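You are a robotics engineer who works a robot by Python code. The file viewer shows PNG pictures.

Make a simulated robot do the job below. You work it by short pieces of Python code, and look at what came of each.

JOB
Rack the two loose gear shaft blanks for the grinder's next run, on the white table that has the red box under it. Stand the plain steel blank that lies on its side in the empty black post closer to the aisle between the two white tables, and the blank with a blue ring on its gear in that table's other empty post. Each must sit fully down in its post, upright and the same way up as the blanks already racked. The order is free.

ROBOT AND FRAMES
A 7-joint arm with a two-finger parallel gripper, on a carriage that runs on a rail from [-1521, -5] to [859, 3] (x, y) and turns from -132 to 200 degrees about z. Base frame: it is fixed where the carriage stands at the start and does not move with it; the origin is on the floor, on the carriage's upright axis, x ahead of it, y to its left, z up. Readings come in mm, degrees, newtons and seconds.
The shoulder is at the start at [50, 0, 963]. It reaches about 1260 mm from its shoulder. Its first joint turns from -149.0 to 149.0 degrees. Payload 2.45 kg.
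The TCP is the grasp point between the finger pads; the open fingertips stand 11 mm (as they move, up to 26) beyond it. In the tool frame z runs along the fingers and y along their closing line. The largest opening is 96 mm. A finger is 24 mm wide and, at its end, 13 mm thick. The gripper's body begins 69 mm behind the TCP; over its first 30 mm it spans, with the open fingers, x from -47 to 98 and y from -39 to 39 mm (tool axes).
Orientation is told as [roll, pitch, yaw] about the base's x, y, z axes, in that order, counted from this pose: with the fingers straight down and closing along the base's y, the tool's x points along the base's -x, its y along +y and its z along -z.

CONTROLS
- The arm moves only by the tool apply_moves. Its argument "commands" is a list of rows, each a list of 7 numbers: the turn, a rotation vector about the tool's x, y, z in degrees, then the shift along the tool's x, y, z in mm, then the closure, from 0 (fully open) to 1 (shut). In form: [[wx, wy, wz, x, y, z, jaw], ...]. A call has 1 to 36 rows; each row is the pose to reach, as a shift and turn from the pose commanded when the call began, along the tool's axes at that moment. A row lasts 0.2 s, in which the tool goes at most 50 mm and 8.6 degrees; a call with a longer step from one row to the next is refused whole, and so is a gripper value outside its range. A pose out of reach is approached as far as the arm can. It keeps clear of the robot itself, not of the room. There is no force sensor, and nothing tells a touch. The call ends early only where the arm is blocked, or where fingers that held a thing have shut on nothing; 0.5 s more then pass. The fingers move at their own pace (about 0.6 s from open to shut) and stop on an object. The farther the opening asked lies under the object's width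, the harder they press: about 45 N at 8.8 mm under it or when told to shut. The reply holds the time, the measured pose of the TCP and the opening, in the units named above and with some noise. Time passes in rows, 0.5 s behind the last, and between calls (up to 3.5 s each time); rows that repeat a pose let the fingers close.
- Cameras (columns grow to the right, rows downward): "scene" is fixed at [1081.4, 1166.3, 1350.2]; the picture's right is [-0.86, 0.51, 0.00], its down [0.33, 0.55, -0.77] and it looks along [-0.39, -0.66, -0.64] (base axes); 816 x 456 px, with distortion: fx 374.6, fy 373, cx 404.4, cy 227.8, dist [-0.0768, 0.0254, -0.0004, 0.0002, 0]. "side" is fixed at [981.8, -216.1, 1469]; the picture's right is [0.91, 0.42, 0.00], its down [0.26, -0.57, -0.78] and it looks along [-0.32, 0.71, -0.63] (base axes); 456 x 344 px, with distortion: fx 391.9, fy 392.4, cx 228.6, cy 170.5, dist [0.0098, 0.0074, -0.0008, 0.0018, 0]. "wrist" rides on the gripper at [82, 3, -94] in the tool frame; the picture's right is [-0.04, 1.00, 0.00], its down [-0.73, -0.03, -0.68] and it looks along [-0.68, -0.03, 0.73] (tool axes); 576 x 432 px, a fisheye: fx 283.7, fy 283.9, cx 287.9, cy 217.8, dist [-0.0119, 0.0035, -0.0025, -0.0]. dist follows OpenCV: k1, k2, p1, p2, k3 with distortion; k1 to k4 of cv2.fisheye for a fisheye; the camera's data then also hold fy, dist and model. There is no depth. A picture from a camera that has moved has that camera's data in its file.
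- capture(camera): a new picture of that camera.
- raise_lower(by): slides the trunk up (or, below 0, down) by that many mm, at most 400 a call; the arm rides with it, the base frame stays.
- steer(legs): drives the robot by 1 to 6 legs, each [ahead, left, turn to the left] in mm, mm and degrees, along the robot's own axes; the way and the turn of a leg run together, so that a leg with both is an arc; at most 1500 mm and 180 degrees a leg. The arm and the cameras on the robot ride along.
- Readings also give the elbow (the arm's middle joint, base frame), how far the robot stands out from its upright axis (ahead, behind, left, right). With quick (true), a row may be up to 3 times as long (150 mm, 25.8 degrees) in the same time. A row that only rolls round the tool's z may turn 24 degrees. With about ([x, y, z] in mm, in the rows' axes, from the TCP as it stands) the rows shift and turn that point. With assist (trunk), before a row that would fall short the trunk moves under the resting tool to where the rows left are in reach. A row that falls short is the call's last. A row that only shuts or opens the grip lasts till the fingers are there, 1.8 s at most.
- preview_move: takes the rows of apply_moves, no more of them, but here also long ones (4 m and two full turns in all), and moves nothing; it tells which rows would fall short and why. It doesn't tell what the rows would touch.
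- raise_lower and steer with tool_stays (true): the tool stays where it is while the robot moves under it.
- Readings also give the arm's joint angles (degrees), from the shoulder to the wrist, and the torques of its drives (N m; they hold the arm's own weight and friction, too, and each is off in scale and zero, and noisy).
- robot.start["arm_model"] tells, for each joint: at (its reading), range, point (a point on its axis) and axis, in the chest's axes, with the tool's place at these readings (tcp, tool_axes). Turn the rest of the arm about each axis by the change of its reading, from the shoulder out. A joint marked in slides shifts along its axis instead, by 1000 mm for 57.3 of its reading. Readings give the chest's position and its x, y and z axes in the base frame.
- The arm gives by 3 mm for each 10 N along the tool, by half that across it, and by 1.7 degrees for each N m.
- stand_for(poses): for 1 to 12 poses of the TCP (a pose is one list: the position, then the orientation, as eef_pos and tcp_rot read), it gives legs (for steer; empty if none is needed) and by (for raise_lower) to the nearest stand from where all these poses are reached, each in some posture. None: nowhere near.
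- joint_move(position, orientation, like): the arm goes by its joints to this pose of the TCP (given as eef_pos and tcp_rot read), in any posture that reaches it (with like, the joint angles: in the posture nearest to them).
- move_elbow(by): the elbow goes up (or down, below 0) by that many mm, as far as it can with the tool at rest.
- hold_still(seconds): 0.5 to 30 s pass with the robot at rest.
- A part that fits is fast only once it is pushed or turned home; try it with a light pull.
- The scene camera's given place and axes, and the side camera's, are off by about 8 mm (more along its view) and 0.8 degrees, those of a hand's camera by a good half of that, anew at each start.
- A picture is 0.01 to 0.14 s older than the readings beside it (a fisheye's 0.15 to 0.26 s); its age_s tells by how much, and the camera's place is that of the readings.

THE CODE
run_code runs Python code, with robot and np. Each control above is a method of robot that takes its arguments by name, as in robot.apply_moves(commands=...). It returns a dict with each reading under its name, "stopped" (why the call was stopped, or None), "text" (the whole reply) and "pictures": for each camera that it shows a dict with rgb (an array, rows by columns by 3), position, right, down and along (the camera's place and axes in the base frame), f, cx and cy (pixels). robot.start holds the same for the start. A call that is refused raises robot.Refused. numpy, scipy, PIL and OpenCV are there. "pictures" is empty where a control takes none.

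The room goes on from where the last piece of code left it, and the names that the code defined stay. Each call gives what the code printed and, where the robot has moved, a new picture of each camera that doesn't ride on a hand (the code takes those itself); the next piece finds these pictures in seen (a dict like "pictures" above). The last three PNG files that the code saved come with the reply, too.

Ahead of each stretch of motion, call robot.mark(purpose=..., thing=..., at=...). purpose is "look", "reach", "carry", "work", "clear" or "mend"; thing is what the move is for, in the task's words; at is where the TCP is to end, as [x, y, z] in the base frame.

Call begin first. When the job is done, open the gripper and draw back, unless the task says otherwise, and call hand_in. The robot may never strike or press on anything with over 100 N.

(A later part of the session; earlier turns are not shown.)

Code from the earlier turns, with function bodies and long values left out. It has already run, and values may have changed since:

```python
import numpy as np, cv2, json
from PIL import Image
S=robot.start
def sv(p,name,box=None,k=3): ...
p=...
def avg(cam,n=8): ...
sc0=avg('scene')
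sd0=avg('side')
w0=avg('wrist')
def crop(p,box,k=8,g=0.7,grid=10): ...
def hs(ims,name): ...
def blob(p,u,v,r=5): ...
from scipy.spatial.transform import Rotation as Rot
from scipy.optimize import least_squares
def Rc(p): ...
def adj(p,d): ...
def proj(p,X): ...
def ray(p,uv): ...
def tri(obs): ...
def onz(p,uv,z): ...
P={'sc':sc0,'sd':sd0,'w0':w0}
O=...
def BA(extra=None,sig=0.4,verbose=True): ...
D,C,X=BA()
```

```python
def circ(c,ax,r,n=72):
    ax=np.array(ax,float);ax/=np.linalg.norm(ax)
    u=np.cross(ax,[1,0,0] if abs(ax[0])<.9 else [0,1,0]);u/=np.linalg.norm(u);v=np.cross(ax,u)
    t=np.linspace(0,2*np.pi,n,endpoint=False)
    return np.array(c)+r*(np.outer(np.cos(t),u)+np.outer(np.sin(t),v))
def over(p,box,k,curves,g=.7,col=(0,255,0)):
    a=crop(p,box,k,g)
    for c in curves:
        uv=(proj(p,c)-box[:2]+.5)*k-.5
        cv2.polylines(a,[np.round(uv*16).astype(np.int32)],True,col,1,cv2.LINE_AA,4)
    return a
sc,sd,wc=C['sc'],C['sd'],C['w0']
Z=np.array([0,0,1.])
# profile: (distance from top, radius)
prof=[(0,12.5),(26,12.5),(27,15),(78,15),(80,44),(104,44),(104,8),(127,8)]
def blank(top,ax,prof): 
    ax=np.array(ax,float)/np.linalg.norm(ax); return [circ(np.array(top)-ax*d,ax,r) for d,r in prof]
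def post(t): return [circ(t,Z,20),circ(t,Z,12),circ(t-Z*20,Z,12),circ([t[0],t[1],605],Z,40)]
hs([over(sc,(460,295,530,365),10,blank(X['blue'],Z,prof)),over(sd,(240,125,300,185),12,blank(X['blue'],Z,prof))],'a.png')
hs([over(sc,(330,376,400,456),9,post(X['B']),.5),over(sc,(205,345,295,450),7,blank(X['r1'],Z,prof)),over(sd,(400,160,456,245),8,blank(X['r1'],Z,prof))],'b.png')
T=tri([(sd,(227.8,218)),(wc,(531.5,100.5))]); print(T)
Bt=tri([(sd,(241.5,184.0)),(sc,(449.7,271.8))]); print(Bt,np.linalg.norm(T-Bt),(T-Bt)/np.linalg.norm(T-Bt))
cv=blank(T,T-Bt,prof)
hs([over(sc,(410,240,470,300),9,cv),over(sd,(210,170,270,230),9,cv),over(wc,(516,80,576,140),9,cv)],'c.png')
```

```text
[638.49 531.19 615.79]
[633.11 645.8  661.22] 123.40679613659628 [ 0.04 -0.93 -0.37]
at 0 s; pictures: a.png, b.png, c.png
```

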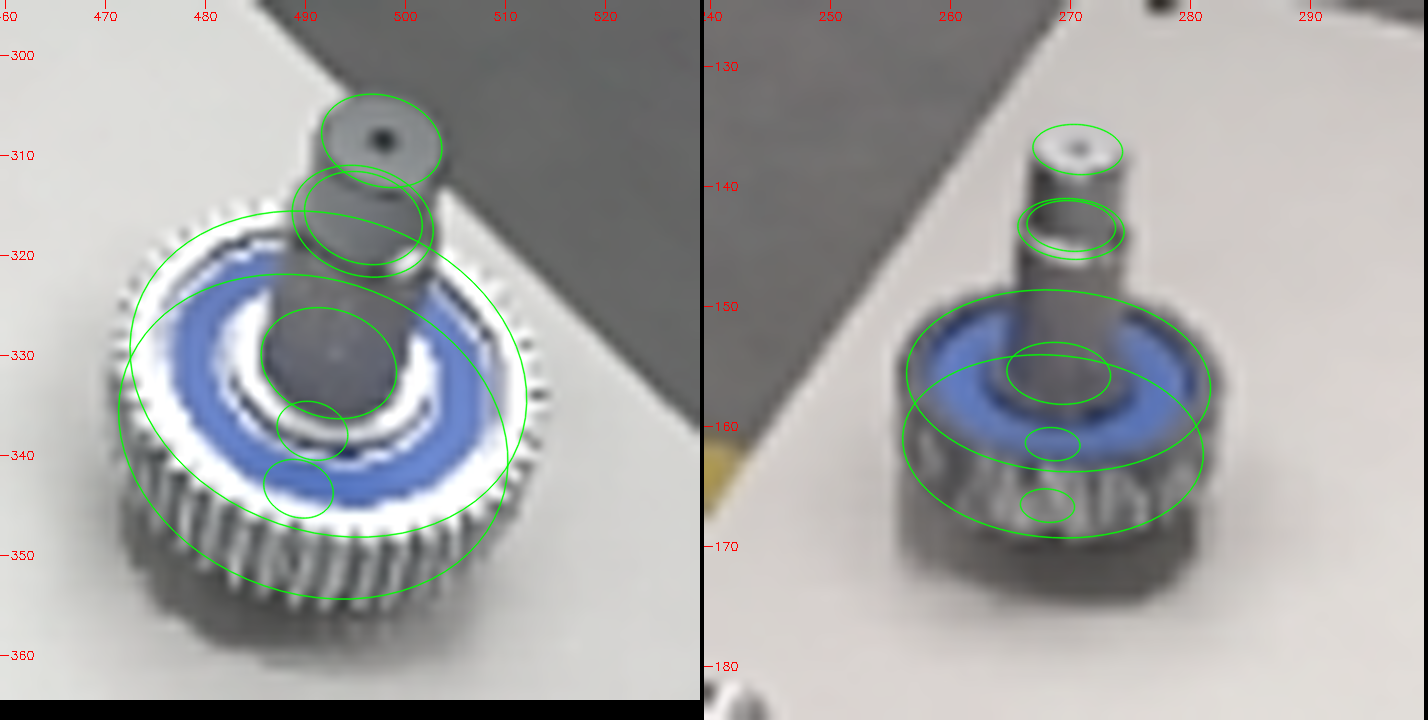

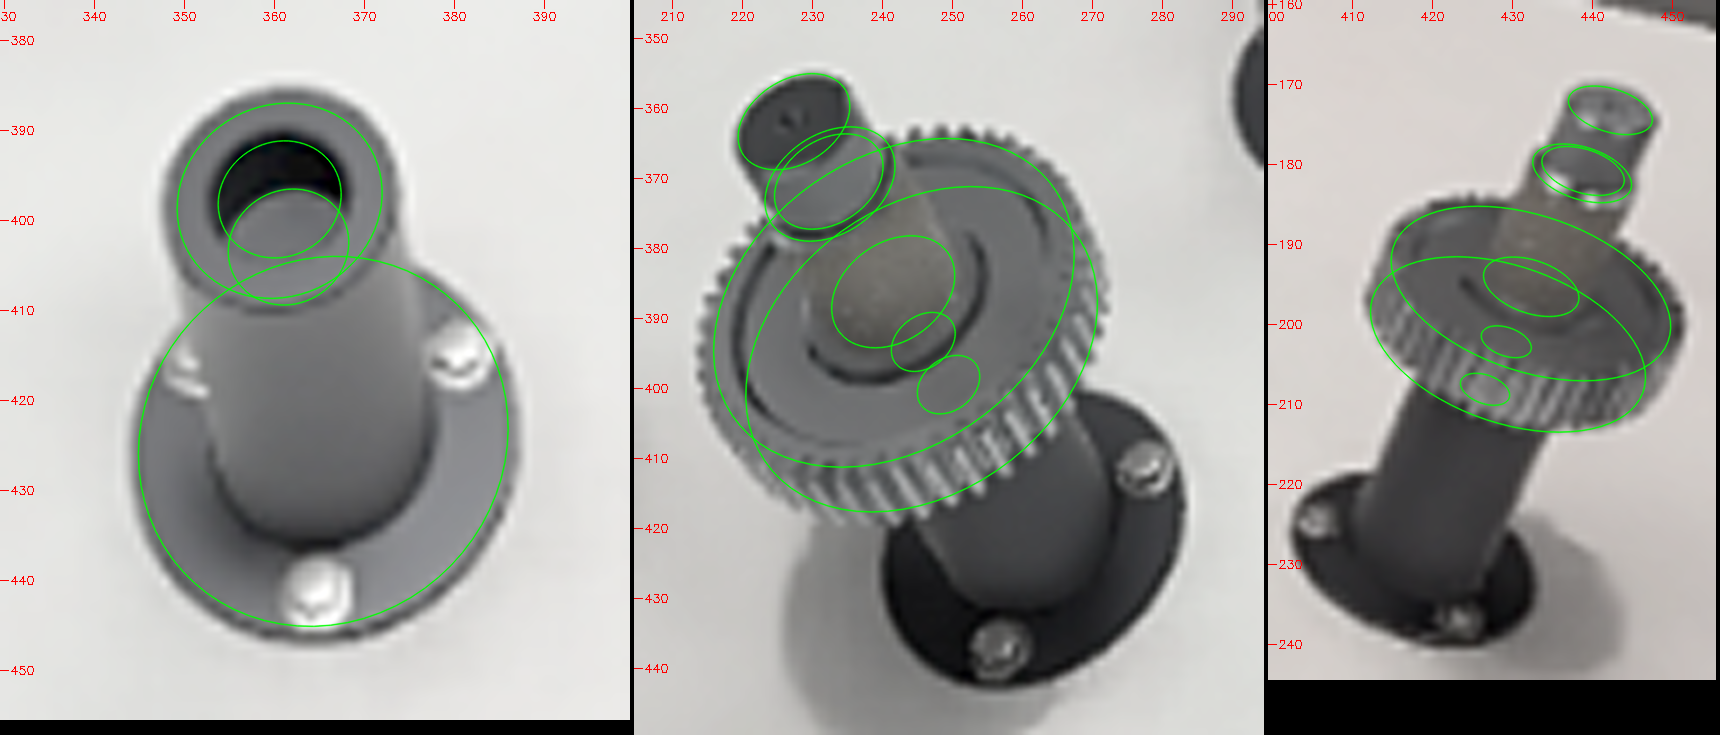

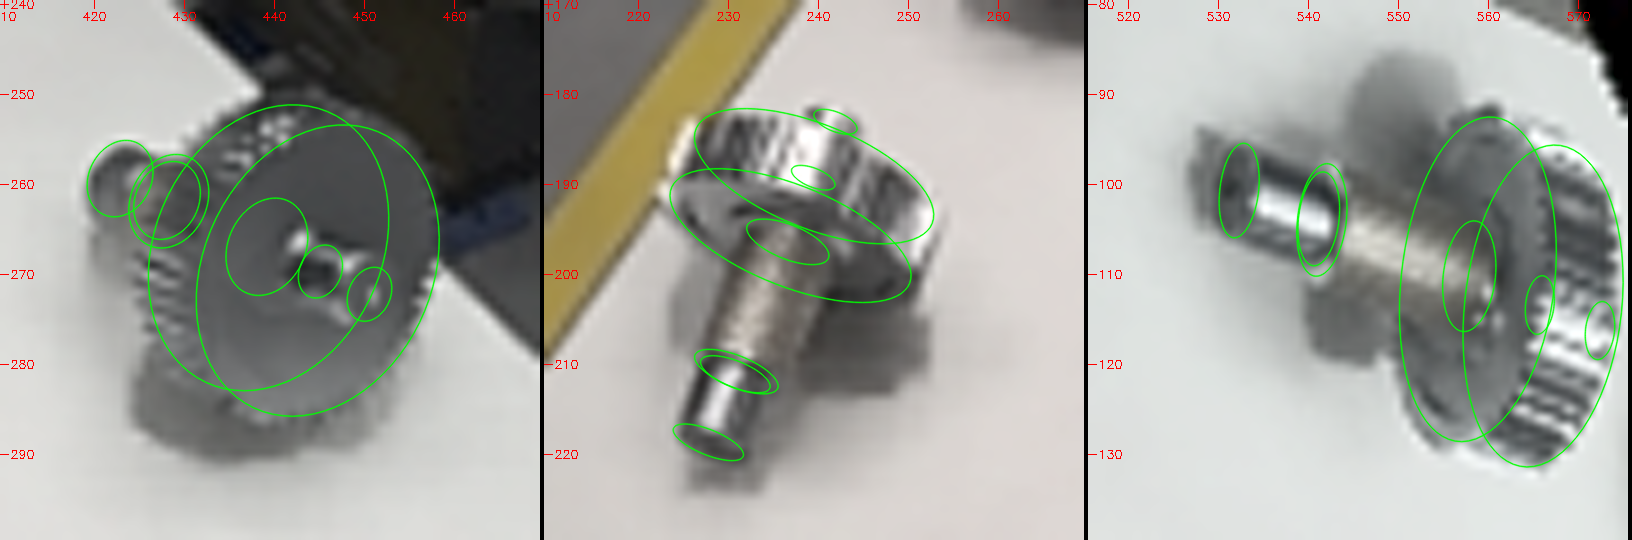

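```python
R0=np.diag([-1.,1,-1])
def rpy2R(a): return Rot.from_euler('xyz',a,degrees=True).as_matrix()@R0
def R2rpy(R): return Rot.from_matrix(R@R0.T).as_euler('xyz',degrees=True)
AM=S['arm_model']
def fk(q,chest=np.array([0.2,-0.4,963.4])):
    p=np.array(AM['tcp'],float);R=np.array(AM['tool_axes'],float).T
    for i in range(6,-1,-1):
        d=np.radians(q[i]-AM['at'][i]);ax=np.array(AM['axis'][i]);pt=np.array(AM['point'][i])
        if AM['slides'][i]: p=p+ax*d*1000
        else:
            Q=Rot.from_rotvec(ax*d).as_matrix();p=pt+Q@(p-pt);R=Q@R
    return p+chest,R
def ik(p,R,q0):
    ex=lambda x:np.r_[x[:3],x[2],x[3:]]
    def f(x):
        a,B=fk(ex(x));return np.r_[a-p,200*Rot.from_matrix(B@R.T).as_rotvec()]
    s=least_squares(f,np.r_[q0[:3],q0[4:]]);return ex(s.x)
def Rside(az,phi):
    a,f=np.radians([az,phi]);z=np.array([np.cos(a)*np.cos(f),np.sin(a)*np.cos(f),-np.sin(f)]);y=np.array([-np.sin(a),np.cos(a),0]);return np.c_[np.cross(y,z),y,z]
for i in range(3):
    r=robot.capture(camera='wrist');print(r.keys(),r['pictures']['wrist']['position'],r['pictures']['wrist']['along']*100)
# pad corners in tool frame
pT=np.array(S['eef_pos']);RT=rpy2R(S['tcp_rot'])
print('cam in tool',RT.T@(w0['position']-pT)); print(RT.T@Rc(w0)*100)
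for uv,y in [((395,171),48),((386,207),48),((430,239),48),((412,272),48),((190,176),-48),((199,214),-48),((158,242),-48),((177,278),-48)]:
    o=np.array([82,3,-94.]);d=RT.T@ray(w0,uv);print(o+d*(y-o[1])/d[1])
ax=(T-Bt)/np.linalg.norm(T-Bt)
def graspR(ax,phi):
    y=np.cross(Z,ax);y/=np.linalg.norm(y);x=-ax;z=np.cross(x,y)
    R=np.c_[x,y,z];return R@Rot.from_rotvec([0,np.radians(phi),0]).as_matrix()
Rg=graspR(ax,12);pg=T-ax*58;print(Rg,pg)
q=np.array(S['joint angles'])
from scipy.spatial.transform import Slerp
def chk(poses,q):
    for (p0,Ra),(p1,Rb) in zip(poses[:-1],poses[1:]):
        sl=Slerp([0,1],Rot.from_matrix([Ra,Rb]))
        for t in np.linspace(0,1,6)[1:]:
            R=sl(t).as_matrix();q=ik(p0+(p1-p0)*t,R,q);print(q,R[:,2])
        print()
chk([(pT,RT),(pg-Rg[:,2]*90,Rg),(pg,Rg),(pg+Z*120,Rg),(X['A']+Z*85,Rside(0,12))],q)
hs([crop(w0,(100,150,480,345),4,.6,20)],'a.png')
```

```text
dict_keys(['stopped', 'text', 'taken', 'pictures']) [ 524.5   -7.4 1100.2] [ 67.77  -2.68 -73.49]
dict_keys(['stopped', 'text', 'taken', 'pictures']) [ 524.5   -7.4 1100.2] [ 67.77  -2.68 -73.49]
dict_keys(['stopped', 'text', 'taken', 'pictures']) [ 524.5   -7.4 1100.2] [ 67.77  -2.68 -73.49]
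cam in tool [ 83.6    1.65 -94.4 ]
[[ -4.11 -73.42 -67.77]
 [ 99.92  -3.01  -2.81]
 [  0.02 -67.82  73.48]]
[14.71 48.    7.6 ]
[-7.42 48.    8.7 ]
[ 16.12  48.   -35.16]
[ -4.74  48.   -33.33]
[  9.45 -48.    16.96]
[-12.83 -48.    13.88]
[ 11.7  -48.   -28.82]
[-10.87 -48.   -28.89]
[[-0.04  1.   -0.03]
 [ 0.83  0.05  0.55]
 [ 0.55  0.   -0.83]] [635.96 585.06 637.14]
[  -7.68  108.69    4.55    4.55    6.88 -112.28   26.97] [-0.08  0.1  -0.99]
[ -15.16  102.27    4.95    4.95   14.67 -105.43   52.66] [-0.12  0.22 -0.97]
[-21.98  95.93   5.58   5.58  21.55 -95.04  75.41] [-0.13  0.34 -0.93]
[-28.53  89.9    6.48   6.48  26.86 -82.17  95.74] [-0.1   0.46 -0.88]
[-35.01  84.41   7.69   7.69  30.3  -67.93 114.86] [-0.03  0.55 -0.83]

[-35.68  83.28   7.89   7.89  30.37 -66.63 114.86] [-0.03  0.55 -0.83]
[-36.33  82.18   8.1    8.1   30.46 -65.35 114.86] [-0.03  0.55 -0.83]
[-36.97  81.11   8.32   8.32  30.55 -64.1  114.86] [-0.03  0.55 -0.83]
[-37.6   80.06   8.55   8.55  30.65 -62.88 114.86] [-0.03  0.55 -0.83]
[-38.22  79.03   8.79   8.79  30.76 -61.68 114.86] [-0.03  0.55 -0.83]

[-38.22  80.8    8.67   8.67  30.3  -63.21 115.87] [-0.03  0.55 -0.83]
[-38.22  82.59   8.57   8.57  29.86 -64.75 116.87] [-0.03  0.55 -0.83]
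[-38.22  84.39   8.49   8.49  29.45 -66.32 117.85] [-0.03  0.55 -0.83]
[-38.22  86.2    8.43   8.43  29.08 -67.9  118.81] [-0.03  0.55 -0.83]
[-38.22  88.02   8.4    8.4   28.73 -69.5  119.76] [-0.03  0.55 -0.83]

[-40.21  90.34  10.41  10.41   7.9  -71.64 110.62] [ 0.16  0.31 -0.94]
[-42.09  90.45  12.06  12.06 -12.55 -69.21 100.68] [ 0.4   0.09 -0.91]
[-43.07  88.83  13.39  13.39 -32.9  -62.43  91.86] [ 0.66 -0.05 -0.75]
[-42.57  86.13  14.53  14.53 -54.22 -52.18  86.11] [ 0.86 -0.08 -0.5 ]
[-40.34  83.12  15.71  15.71 -79.52 -40.08  86.42] [ 0.98 -0.   -0.21]
at 0 s; pictures: a.png
```

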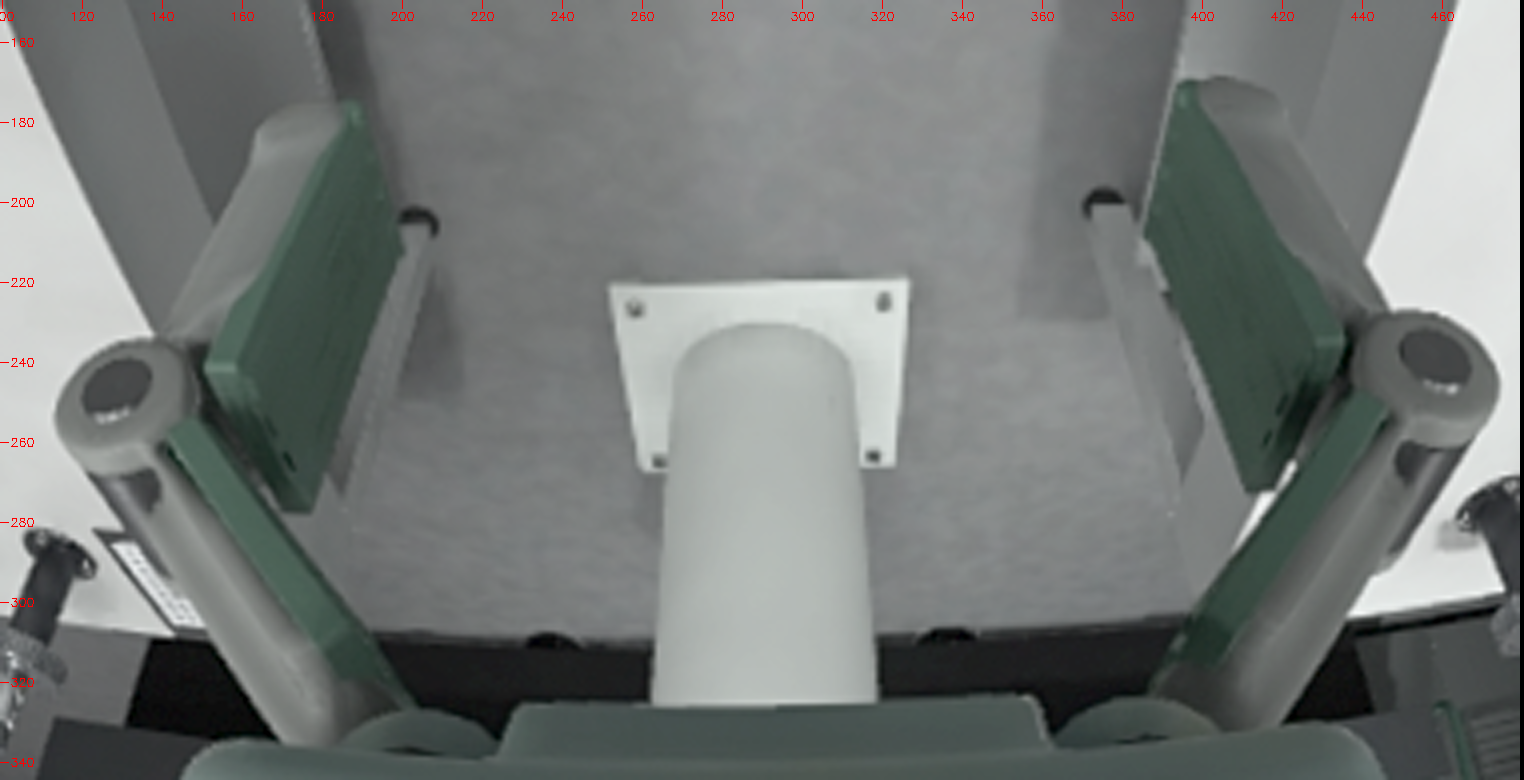

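```python
RcT=np.array(AM['tool_axes'],float)@Rc(w0); pcT=np.array([82.4,2.7,-94.0])
def toolpose(w):
    R=Rc(w)@RcT.T; U,_,V=np.linalg.svd(R); R=U@V; return w['position']-R@pcT,R
cmd=list(toolpose(w0)); jaw=0.
def bez(pts,t):
    pts=[np.array(p,float) for p in pts]
    while len(pts)>1: pts=[a+(b-a)*t for a,b in zip(pts[:-1],pts[1:])]
    return pts[0]
ss=lambda t:(lambda u:u*u*(3-2*u))(np.clip(t,0,1))
def mkrows(poses):
    return [list(map(float,np.r_[np.degrees(Rot.from_matrix(cmd[1].T@R).as_rotvec()),cmd[1].T@(p-cmd[0]),j])) for p,R,j in poses]
def steps(poses):
    L=[(cmd[0],cmd[1],0)]+list(poses)
    return max(np.linalg.norm(a[0]-b[0]) for a,b in zip(L[:-1],L[1:])),max(np.degrees(Rot.from_matrix(a[1].T@b[1]).magnitude()) for a,b in zip(L[:-1],L[1:]))
def run(poses):
    global cmd,jaw,last
    last=robot.apply_moves(commands=mkrows(poses)); print(last['text'],'\nstopped:',last['stopped'])
    cmd=[np.array(poses[-1][0]),poses[-1][1]]; jaw=poses[-1][2]
    print('cmd',cmd[0],R2rpy(cmd[1])); return last
def path(ctrl,R,n,j=None,rr=(0,1),jr=(0,1)):
    sl=Slerp([0,1],Rot.from_matrix([cmd[1],R])); j=jaw if j is None else j; out=[]
    for t in np.arange(1,n+1)/n:
        out.append((bez([cmd[0]]+list(ctrl),ss(t)),sl(ss((t-rr[0])/(rr[1]-rr[0]))).as_matrix(),jaw+(j-jaw)*float(np.clip((t-jr[0])/(jr[1]-jr[0]),0,1))))
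    return out
pre=pg-Rg[:,2]*80
ps=path([pre-Rg[:,2]*150,pre],Rg,21,0.33,jr=(.5,.7))
print(steps(ps)); pv=robot.preview_move(commands=mkrows(ps)); print(pv['text'])
robot.mark(purpose='reach',thing='plain steel blank lying on its side',at=list(map(float,pg)))
run(ps)
w1=avg('wrist'); p,R=toolpose(w1); print(p,R2rpy(R))
Image.fromarray(crop(w1,(0,0,576,432),2,.7,50)).save('a.png')
prof=[(0,12.7),(26,12.7),(27,15.3),(78,15.3),(80,47.5),(104,47.5),(104,10),(126,10)]
hs([over(adj(w1,D['w']),(190,0,390,180),6,blank(T,ax,prof))],'b.png')
```

```text
(np.float64(51.32131731793344), np.float64(6.589118936948043))
every row is in reach
Traceback (most recent call last):
  File "code7", line 30, in <module>
    run(ps)
    ~~~^^^^
  File "code7", line 18, in run
    last=robot.apply_moves(commands=mkrows(poses)); print(last['text'],'\nstopped:',last['stopped'])
Refused: row 7 steps farther than a row can; nothing moved
at 0 s; pictures: scene, side
```

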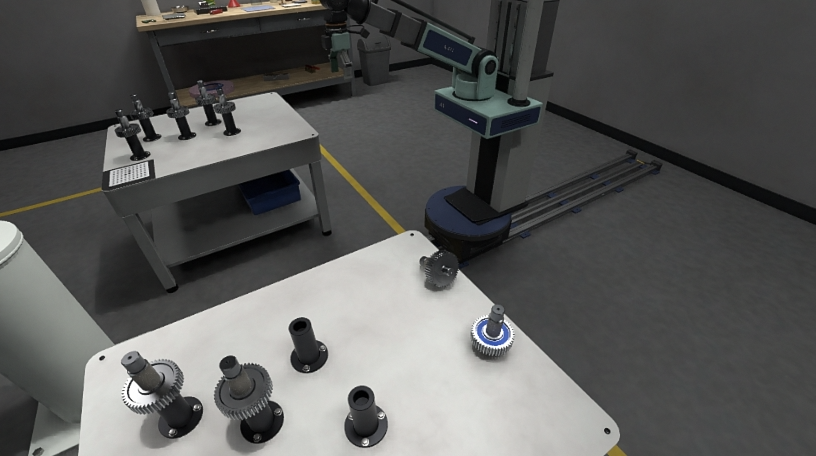

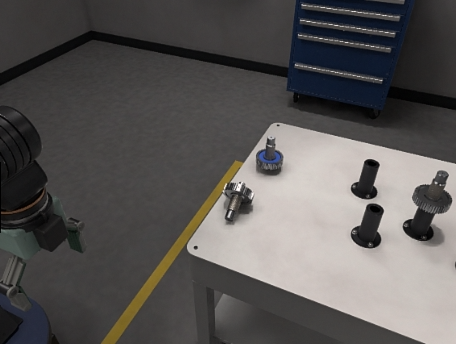

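```python
ps=path([pre-Rg[:,2]*150,pre],Rg,23,0.33,jr=(.5,.7))
print(steps(ps))
robot.mark(purpose='reach',thing='plain steel blank lying on its side',at=list(map(float,pg)))
run(ps)
w1=avg('wrist'); p,R=toolpose(w1); print(p,R2rpy(R))
Image.fromarray(crop(w1,(0,0,576,432),2,.7,50)).save('a.png')
prof=[(0,12.7),(26,12.7),(27,15.3),(78,15.3),(80,47.5),(104,47.5),(104,10),(126,10)]
hs([over(adj(w1,D['w']),(190,0,390,180),6,blank(T,ax,prof))],'b.png')
```

```text
(np.float64(46.78131860908482), np.float64(6.016909105062344))
time_s: 5.2
eef_pos: [638.8, 540.7, 704.8]
tcp_rot: [0.0, 33.3, -87.3]
opening: 64.9
joint angles: [-35.4, 83.9, 7.8, 7.8, 30.1, -67.4, 115.0]
joint torques: [-0.67, 21.49, -4.37, -3.92, 0.64, 0.36, 0.12]
elbow: [564.4, 365.9, 897.1]
joints allow a turn about the tool's z of: [50.0, -280.0]
trunk travel left (down, up): [-468.0, 242.0]
robot x, y, heading: [0.2, 3.5, -0.2]
stands out: [1070.0, 1731.0, 571.0, 218.0]
chest position: [0.2, -0.4, 963.4]
chest axes: [[1.0, 0.0, 0.0], [0.0, 1.0, 0.0], [0.0, 0.0, 1.0]] 
stopped: None
cmd [638.03 540.83 703.78] [  0.    33.6  -87.32]
[638.65 539.6  704.3 ] [  0.03  33.28 -87.35]
at 5 s; pictures: scene, side, a.png, b.png
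```

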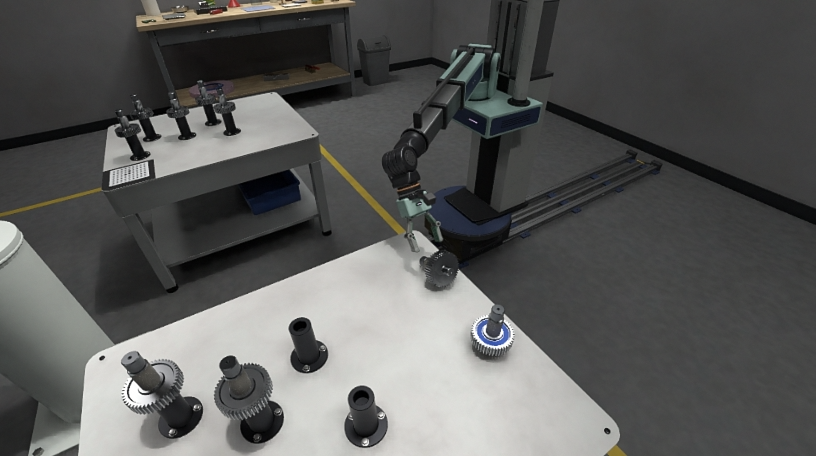

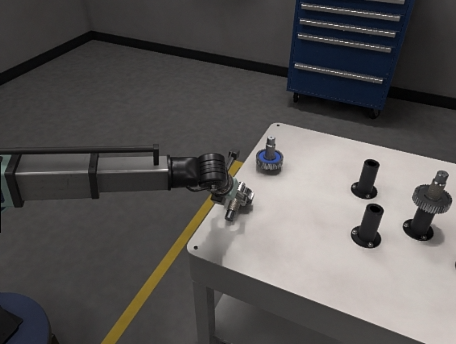

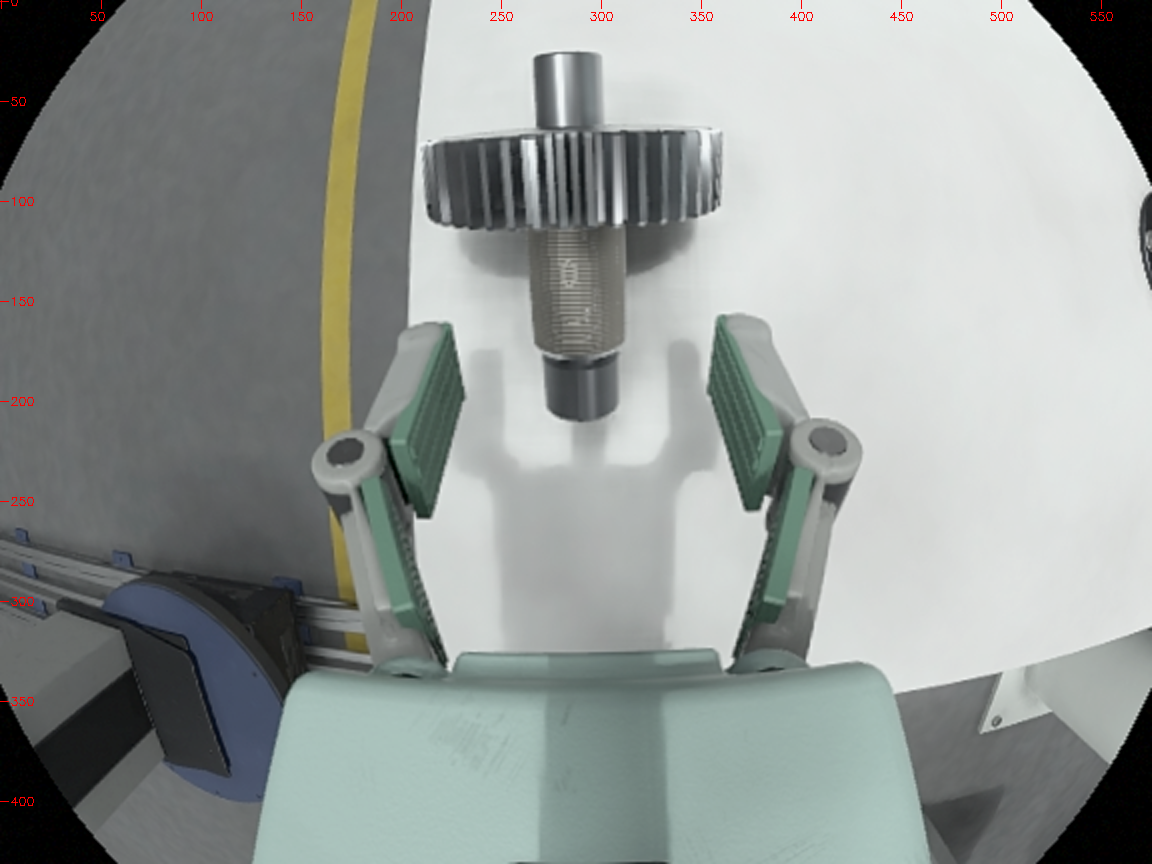

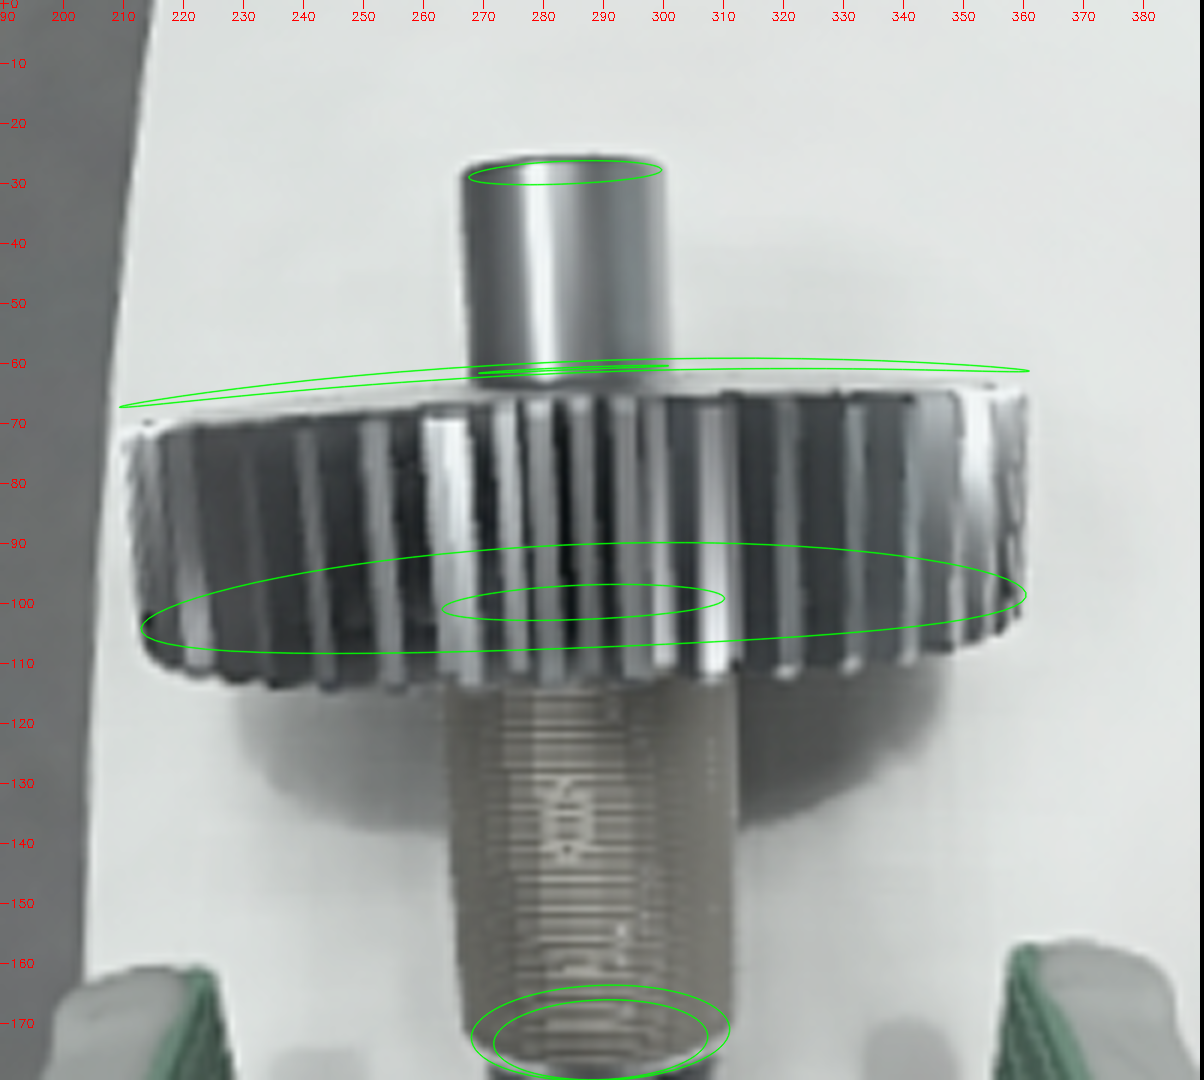

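```python
hs([crop(w1,(150,150,250,270),7),crop(w1,(340,150,440,270),7)],'a.png')
prof=[(0,13),(27,13),(28,15.5),(78,15.5),(78,47.3),(102,47.3),(102,10.6),(126,10.6)]
hs([over(adj(w1,D['w']),(190,10,390,230),5,blank(T,ax,prof))],'b.png')
def dark(p,u,v,r):
    a=p['rgb'].astype(float).mean(2);k=8
    w=cv2.resize(a[v-r:v+r+1,u-r:u+r+1],None,fx=k,fy=k,interpolation=cv2.INTER_CUBIC)
    c=w.shape[0]//2; th=(np.median(w[c-16:c+16,c-16:c+16])+np.percentile(w,55))/2
    n,l=cv2.connectedComponents((w<th).astype(np.uint8)); m=(l==l[c,c]).astype(np.uint8)
    e=cv2.fitEllipse(cv2.convexHull(cv2.findContours(m,0,1)[0][0]))
    return (np.array(e[0])+.5)/k-.5+[u-r,v-r],np.array(e[1])/k
print(dark(w1,172,225,13),dark(w1,413,220,13),dark(w0,129,246,12),dark(w0,458,239,12))
```

```text
(array([172.21, 225.61]), array([13.21, 19.7 ])) (array([413.56, 220.42]), array([14.34, 20.35])) (array([128.74, 246.63]), array([13.67, 19.5 ])) (array([458.19, 239.32]), array([13.72, 19.72]))
at 5 s; pictures: a.png, b.png
```

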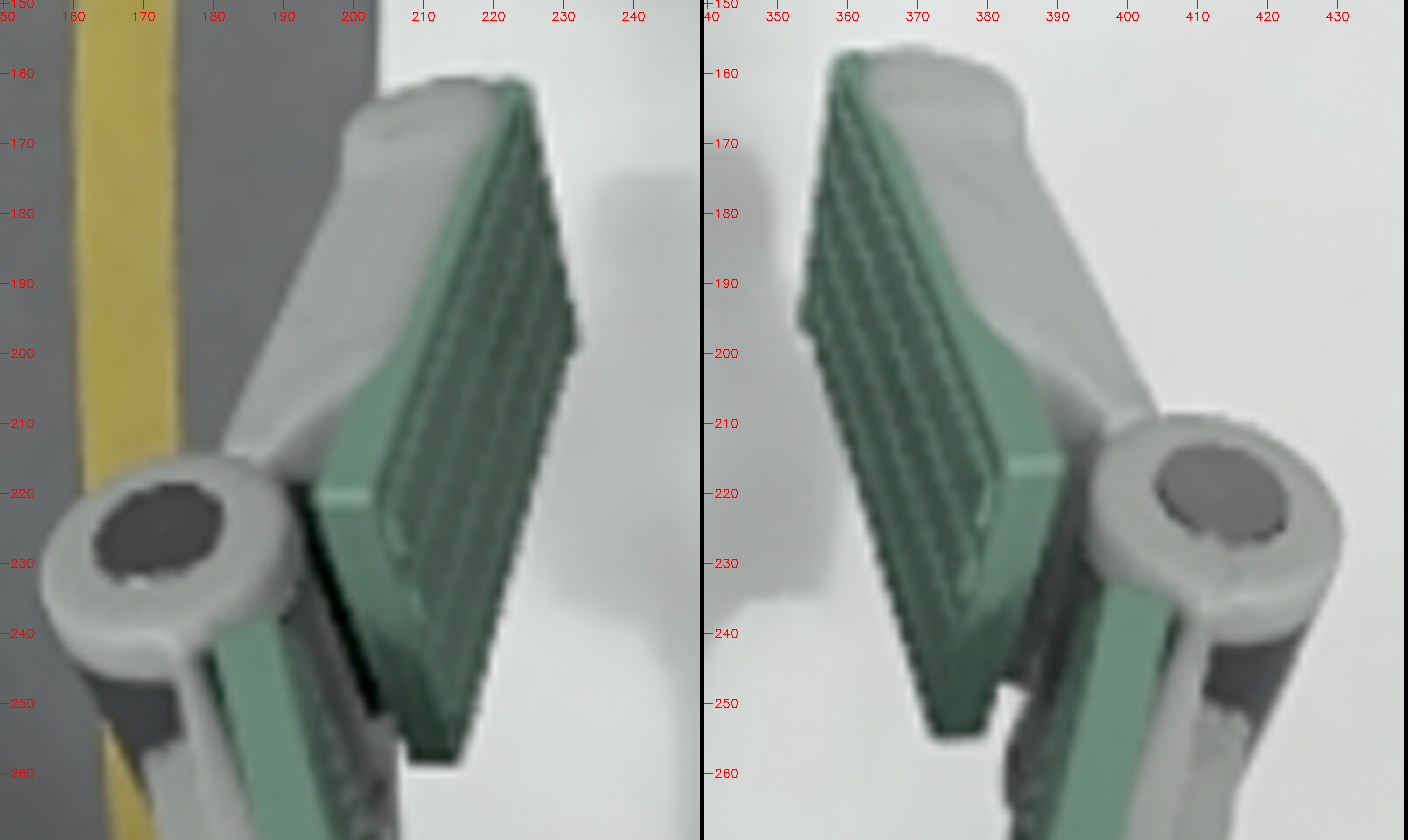

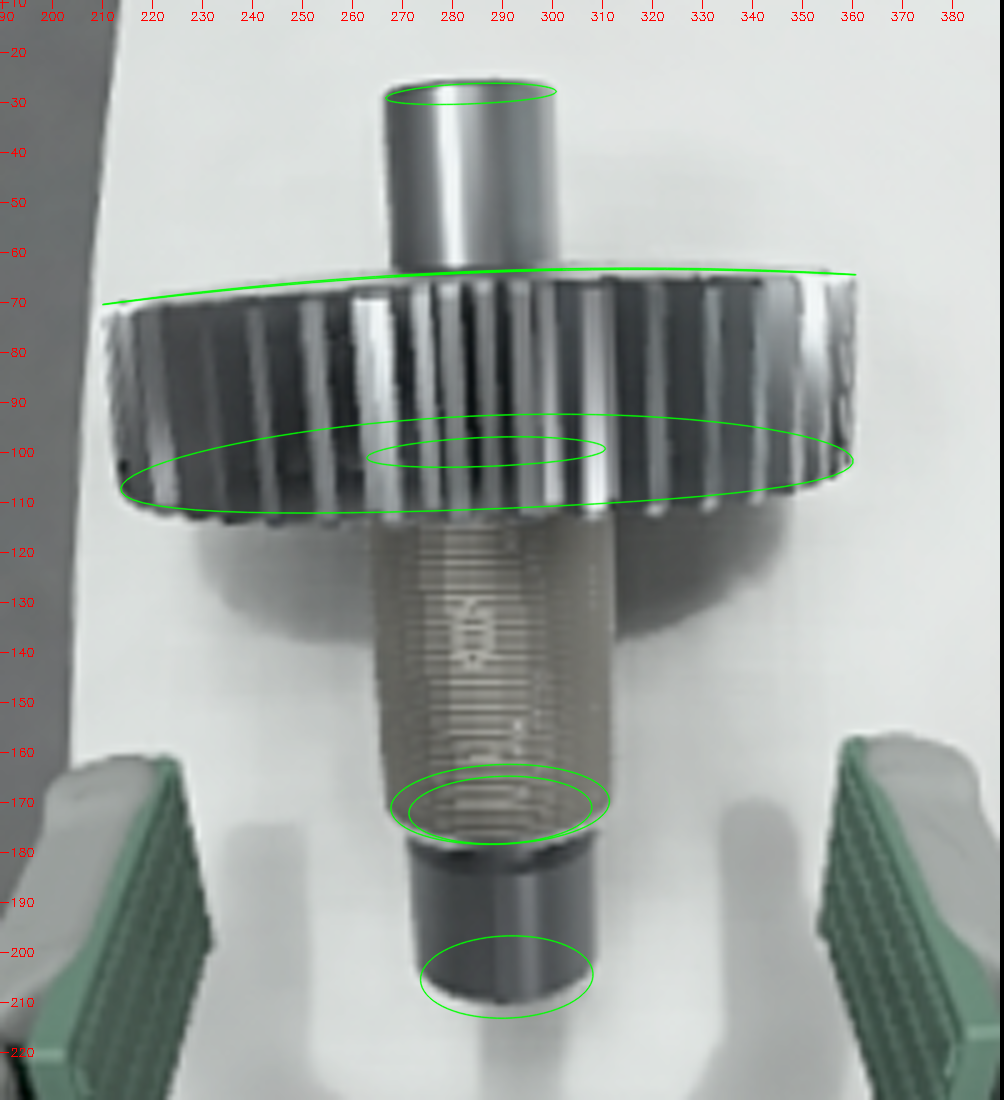

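```python
wT=dict(w0); wT['position']=pcT; wT['right'],wT['down'],wT['along']=RcT.T
def ony(p,uv,y):
    d=ray(p,uv); return p['position']+d*(y-p['position'][1])/d[1]
def onx(p,uv,x):
    d=ray(p,uv); return p['position']+d*(x-p['position'][0])/d[0]
padc=[((224.5,162),(358.3,158)),((232,198.5),(353.2,195.5)),((203,220.5),(382.5,216)),((215.3,258.5),(372.2,255))]
pins=[((128.74,246.63),(458.19,239.32)),((172.21,225.61),(413.56,220.42))]
def fing(D,C=None,X=None,v=False):
    w=adj(wT,D['w']);r=[];m=[]
    for a,b in padc:
        A=ony(w,a,-32.4);B=ony(w,b,32.4);r+=list((A-B)[[0,2]]/.6);m.append((A+B)/2)
        if v:print(A,B)
    r+=[(m[0][0]+m[1][0])/2/.8,(m[2][0]+m[3][0])/2/.8]
    for a,b in pins:
        A=onx(w,a,13);B=onx(w,b,13);r+=[(A[1]+B[1])/.3,(A[2]-B[2])/.3]
        if v:print(A,B)
    return np.array(r)
D,C,X=BA(fing); fing(D,v=True)
sc,sd,wc=C['sc'],C['sd'],C['w0']; w1a=adj(w1,D['w'])
T=tri([(sd,(227.8,218)),(wc,(531.5,100.5)),(w1a,(290.8,201.7)),(w1a,(290.8,201.7))])
Bt=tri([(sd,(241.5,183.5)),(sc,(449.9,271.9)),(w1a,(283.4,27.6)),(w1a,(283.4,27.6))])
ax=(T-Bt)/np.linalg.norm(T-Bt);print(T,Bt,np.linalg.norm(T-Bt),ax)
prof=[(0,13),(25,13),(26.5,15.5),(75.5,15.5),(75.5,47.3),(100,47.3),(100,10.6),(124.5,10.6)]
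hs([over(w1a,(190,10,390,230),5,blank(T,ax,prof))],'b.png')
p,R=toolpose(w1);print('in tool',R.T@(T-p),R.T@(Bt-p),R.T@ax)
```

```text
cost 13.86666499389354 {'sc': array([ 4.62, -0.63,  0.94,  1.19, -0.11,  0.58]), 'sd': array([ 0.59,  2.66, -0.92,  0.05, -0.02, -0.28]), 'w': array([-1.78,  1.8 ,  2.21, -0.  ,  0.17, -0.25])} [3.6  4.15 6.11 0.2  0.17 0.22 4.08 3.68 4.1  0.17 0.21 0.2  0.26 2.12 2.24 0.2  0.11 0.07]
h1 [595.6  402.82 601.73] [2.13 2.66 4.33] {'sc': array([-0.08, -0.05]), 'sd': array([0.13, 0.08]), 'w0': array([ 0.09, -0.13])}
h2 [ 592.3  1111.98  601.73] [3.2  5.82 4.34] {'sc': array([-0.05,  0.04]), 'sd': array([-0.11, -0.1 ])}
h3 [1447.82  407.74  601.73] [6.15 4.74 4.35] {'sc': array([-0.,  0.])}
g1 [ 599.66 -476.34  602.1 ] [2.26 7.56 8.45] {'sc': array([-0.07, -0.04]), 'w0': array([ 0.01, -0.04])}
A [1023.64  648.36  712.78] [3.26 3.62 3.64] {'sc': array([0.12, 0.01]), 'sd': array([-0.13,  0.1 ]), 'w0': array([0.09, 0.54])}
B [982.84 852.73 712.82] [3.19 4.52 3.64] {'sc': array([0.02, 0.08]), 'sd': array([-0.11,  0.13]), 'w0': array([-0.08, -0.01])}
blue [653.7  836.06 728.09] [2.56 4.48 3.91] {'sc': array([-0.03,  0.02]), 'sd': array([-0.04, -0.04])}
r1 [1157.23  740.67  816.19] [3.68 4.04 3.51] {'sc': array([0.11, 0.09]), 'sd': array([ 0.01, -0.  ]), 'w0': array([-0.39, -0.12])}
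r2 [1299.94  648.18  816.12] [4.36 3.8  3.52] {'sc': array([-0.14, -0.16]), 'w0': array([ 0.38, -0.01])}
bA [989.95 647.31 607.7 ] [3.31 3.67 3.99] {'sc': array([ 0.09, -0.14]), 'sd': array([ 0.1 , -0.17]), 'w0': array([-0.08,  0.15])}
bA2 [1039.89  618.18  607.69] [3.56 3.66 4.  ] {'sd': array([-0.08,  0.04]), 'w0': array([0.08, 0.15])}
bB [949.65 852.6  607.73] [3.27 4.58 4.  ] {'sc': array([-0.  ,  0.05]), 'sd': array([-0.05, -0.1 ]), 'w0': array([-0.24, -0.09])}
bB2 [999.61 824.21 607.71] [3.42 4.45 4.  ] {'sd': array([ 0.21, -0.14]), 'w0': array([-0.02, -0.39]), 'sc': array([-0.07, -0.05])}
br [1123.71  740.49  607.74] [3.87 4.13 4.  ] {'sc': array([0.12, 0.05]), 'sd': array([0.06, 0.19])}
[ 10.21 -32.4   22.62] [10.16 32.4  23.12]
[-13.16 -32.4   23.32] [-13.29  32.4   23.43]
[ 12.31 -32.4  -20.93] [ 12.7   32.4  -21.28]
[ -9.08 -32.4  -21.19] [ -8.88  32.4  -21.39]
[ 13.   -58.59 -34.52] [ 13.    58.6  -34.68]
[ 13.   -43.71 -24.02] [ 13.    43.71 -24.35]
[637.33 531.7  614.64] [631.32 645.94 662.43] 123.97917179906177 [ 0.05 -0.92 -0.39]
in tool [-55.75  -1.71  70.65] [66.1  -2.44 93.48] [-0.98  0.01 -0.18]
at 5 s; pictures: b.png
```

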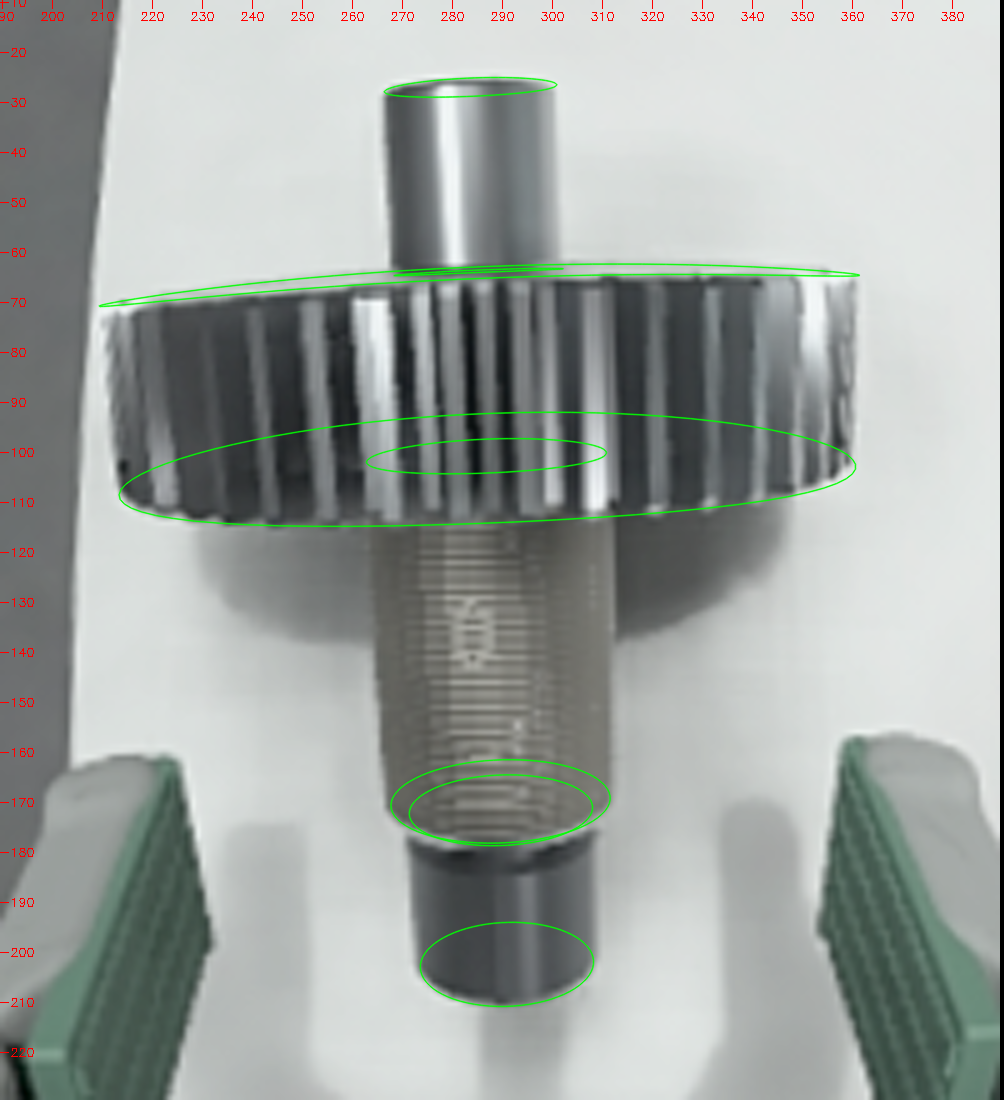

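```python
pg2=cmd[0]+cmd[1]@np.array([0.5,-2.1,78.]); Rg2=cmd[1]@Rot.from_rotvec(np.radians([0,0,-.35])).as_matrix()
robot.mark(purpose='reach',thing='plain steel blank lying on its side',at=list(map(float,pg2)))
ps=path([pg2],Rg2,7)+[(pg2,Rg2,1.0)]
run(ps)
w2=avg('wrist'); p,R=toolpose(w2); print(p,R2rpy(R)); print('in tool',R.T@(T-p),R.T@(Bt-p),R.T@ax)
hs([over(adj(w2,D['w']),(100,0,480,340),3,blank(T,ax,prof))],'a.png')
```

```text
time_s: 8.7
eef_pos: [635.0, 584.3, 639.8]
tcp_rot: [0.1, 33.5, -87.0]
opening: 31.9
joint angles: [-38.2, 79.3, 8.7, 8.7, 30.5, -61.9, 114.8]
joint torques: [0.15, 22.9, -6.57, -5.57, 0.48, 0.36, 0.2]
elbow: [561.7, 401.0, 839.4]
joints allow a turn about the tool's z of: [50.0, -280.0]
trunk travel left (down, up): [-468.0, 242.0]
robot x, y, heading: [0.2, 3.5, -0.2]
stands out: [1070.0, 1731.0, 615.0, 219.0]
chest position: [0.2, -0.4, 963.4]
chest axes: [[1.0, 0.0, 0.0], [0.0, 1.0, 0.0], [0.0, 0.0, 1.0]] 
stopped: None
cmd [633.89 584.27 639.08] [  0.23  33.6  -86.9 ]
[635.32 584.14 640.57] [  0.2   33.34 -87.02]
in tool [-58.09  -0.69  -7.18] [63.74 -0.84 15.78] [-0.98  0.   -0.19]
at 9 s; pictures: scene, side, a.png
```

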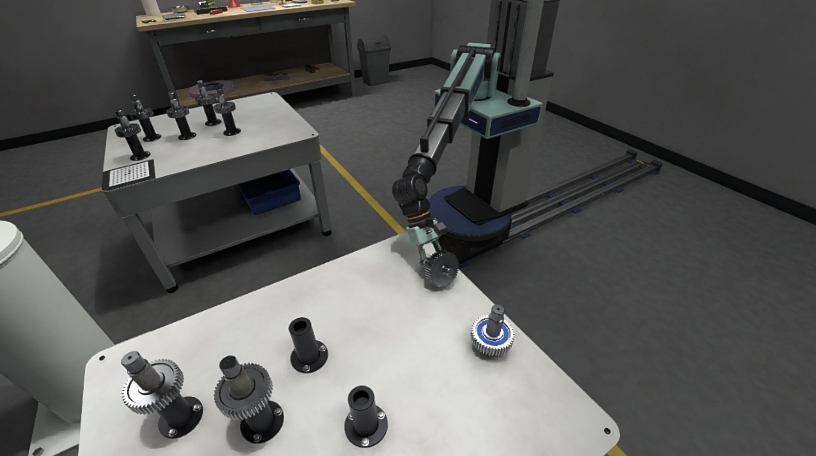

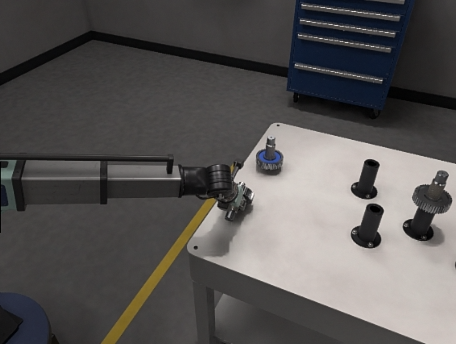

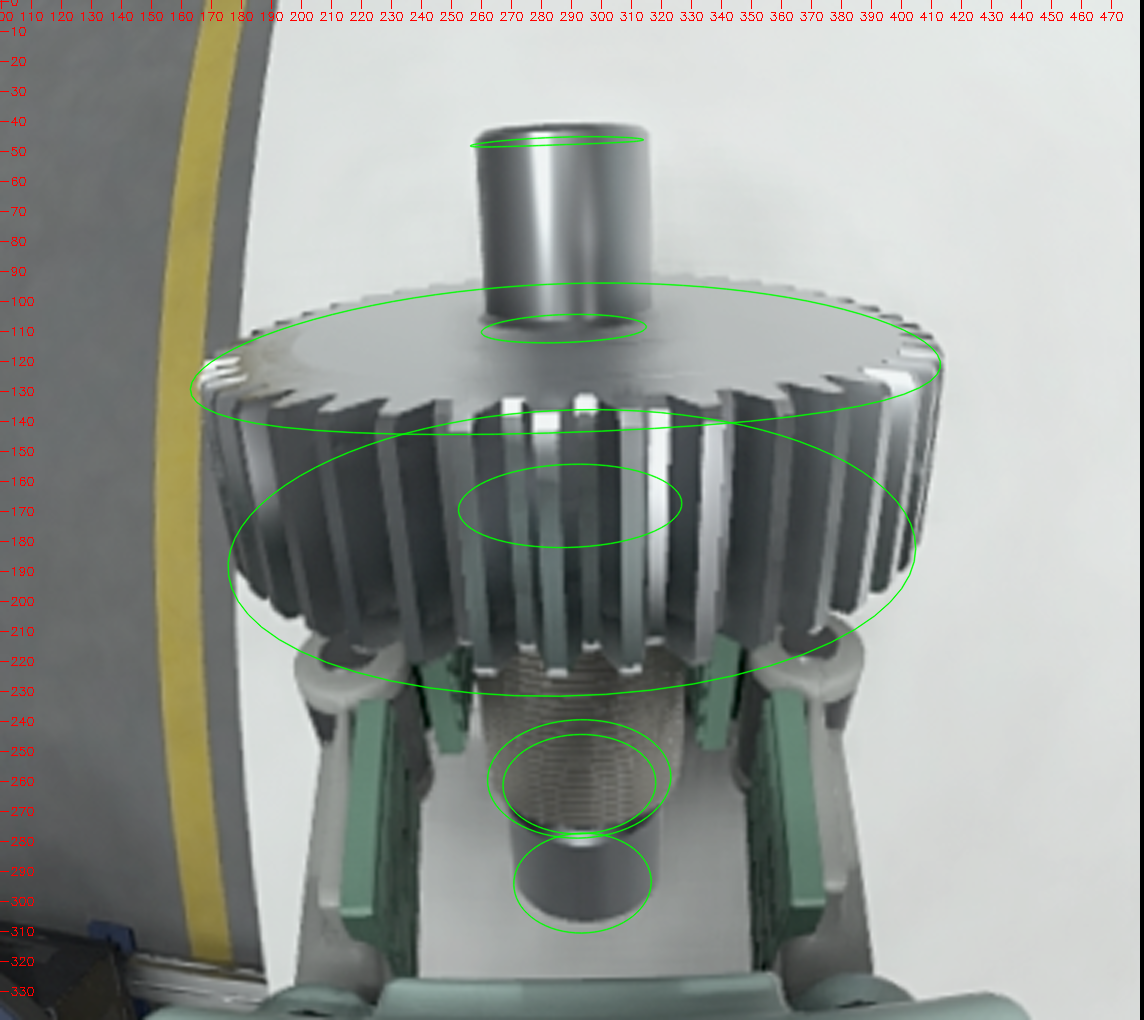

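```python
RA=Rside(0,10.6); hovA=X['A']+np.array([-3.8,0,67+25])
robot.mark(purpose='carry',thing='plain steel blank to the empty post closer to the aisle',at=list(map(float,X['A']+[-3.8,0,45])))
run(path([cmd[0]+[0,0,25],cmd[0]+[8,0,45]],cmd[1],6))
w3=robot.capture(camera='wrist')['pictures']['wrist']
def match(a,b,box,m=25):
    g=lambda p:cv2.cvtColor(p['rgb'],cv2.COLOR_RGB2GRAY)
    r=cv2.matchTemplate(g(b)[box[1]-m:box[3]+m,box[0]-m:box[2]+m],g(a)[box[1]:box[3],box[0]:box[2]],cv2.TM_CCOEFF_NORMED)
    _,s,_,l=cv2.minMaxLoc(r);return s,np.array(l)-m
m1=match(w2,w3,(245,30,330,110));m2=match(w2,w3,(200,120,390,230));print(m1,m2)
if last['stopped'] is None and last['opening']>27 and m1[0]>.7 and np.abs(m1[1]).max()<=5 and np.abs(m2[1]).max()<=8:
    ps=path([cmd[0]+[30,0,90],hovA+[-120,0,40],hovA],RA,27,rr=(0,.95))
    print(steps(ps),robot.preview_move(commands=mkrows(ps))['text'])
    run(ps)
w4=avg('wrist'); p,R=toolpose(w4); print(p,R2rpy(R))
hs([w2['rgb'],w3['rgb']],'a.png')
Image.fromarray(crop(w4,(0,0,576,432),2,.7,50)).save('b.png')
```

```text
time_s: 11.2
eef_pos: [643.9, 580.4, 691.7]
tcp_rot: [0.2, 33.5, -87.0]
opening: 0.2
joint angles: [-37.7, 83.1, 8.6, 8.6, 29.7, -65.4, 116.5]
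joint torques: [-1.53, 25.22, -3.37, -2.93, 1.21, 0.59, 0.19]
elbow: [568.9, 400.4, 885.5]
joints allow a turn about the tool's z of: [50.0, -280.0]
trunk travel left (down, up): [-468.0, 242.0]
robot x, y, heading: [0.2, 3.5, -0.2]
stands out: [1070.0, 1731.0, 611.0, 219.0]
chest position: [0.3, -0.3, 963.4]
chest axes: [[1.0, 0.0, -0.0001], [0.0, 1.0, -0.0001], [0.0001, 0.0001, 1.0]]
stopped in row 6: the held thing left the tool; the commanded pose is now the measured one 
stopped: stopped in row 6: the held thing left the tool; the commanded pose is now the measured one
cmd [641.89 584.27 684.08] [  0.23  33.6  -86.9 ]
(0.6151920557022095, array([-6, 15])) (0.19001781940460205, array([-15, -25]))
[642.28 580.76 691.85] [  0.31  33.4  -87.07]
at 11 s; pictures: scene, side, a.png, b.png
```

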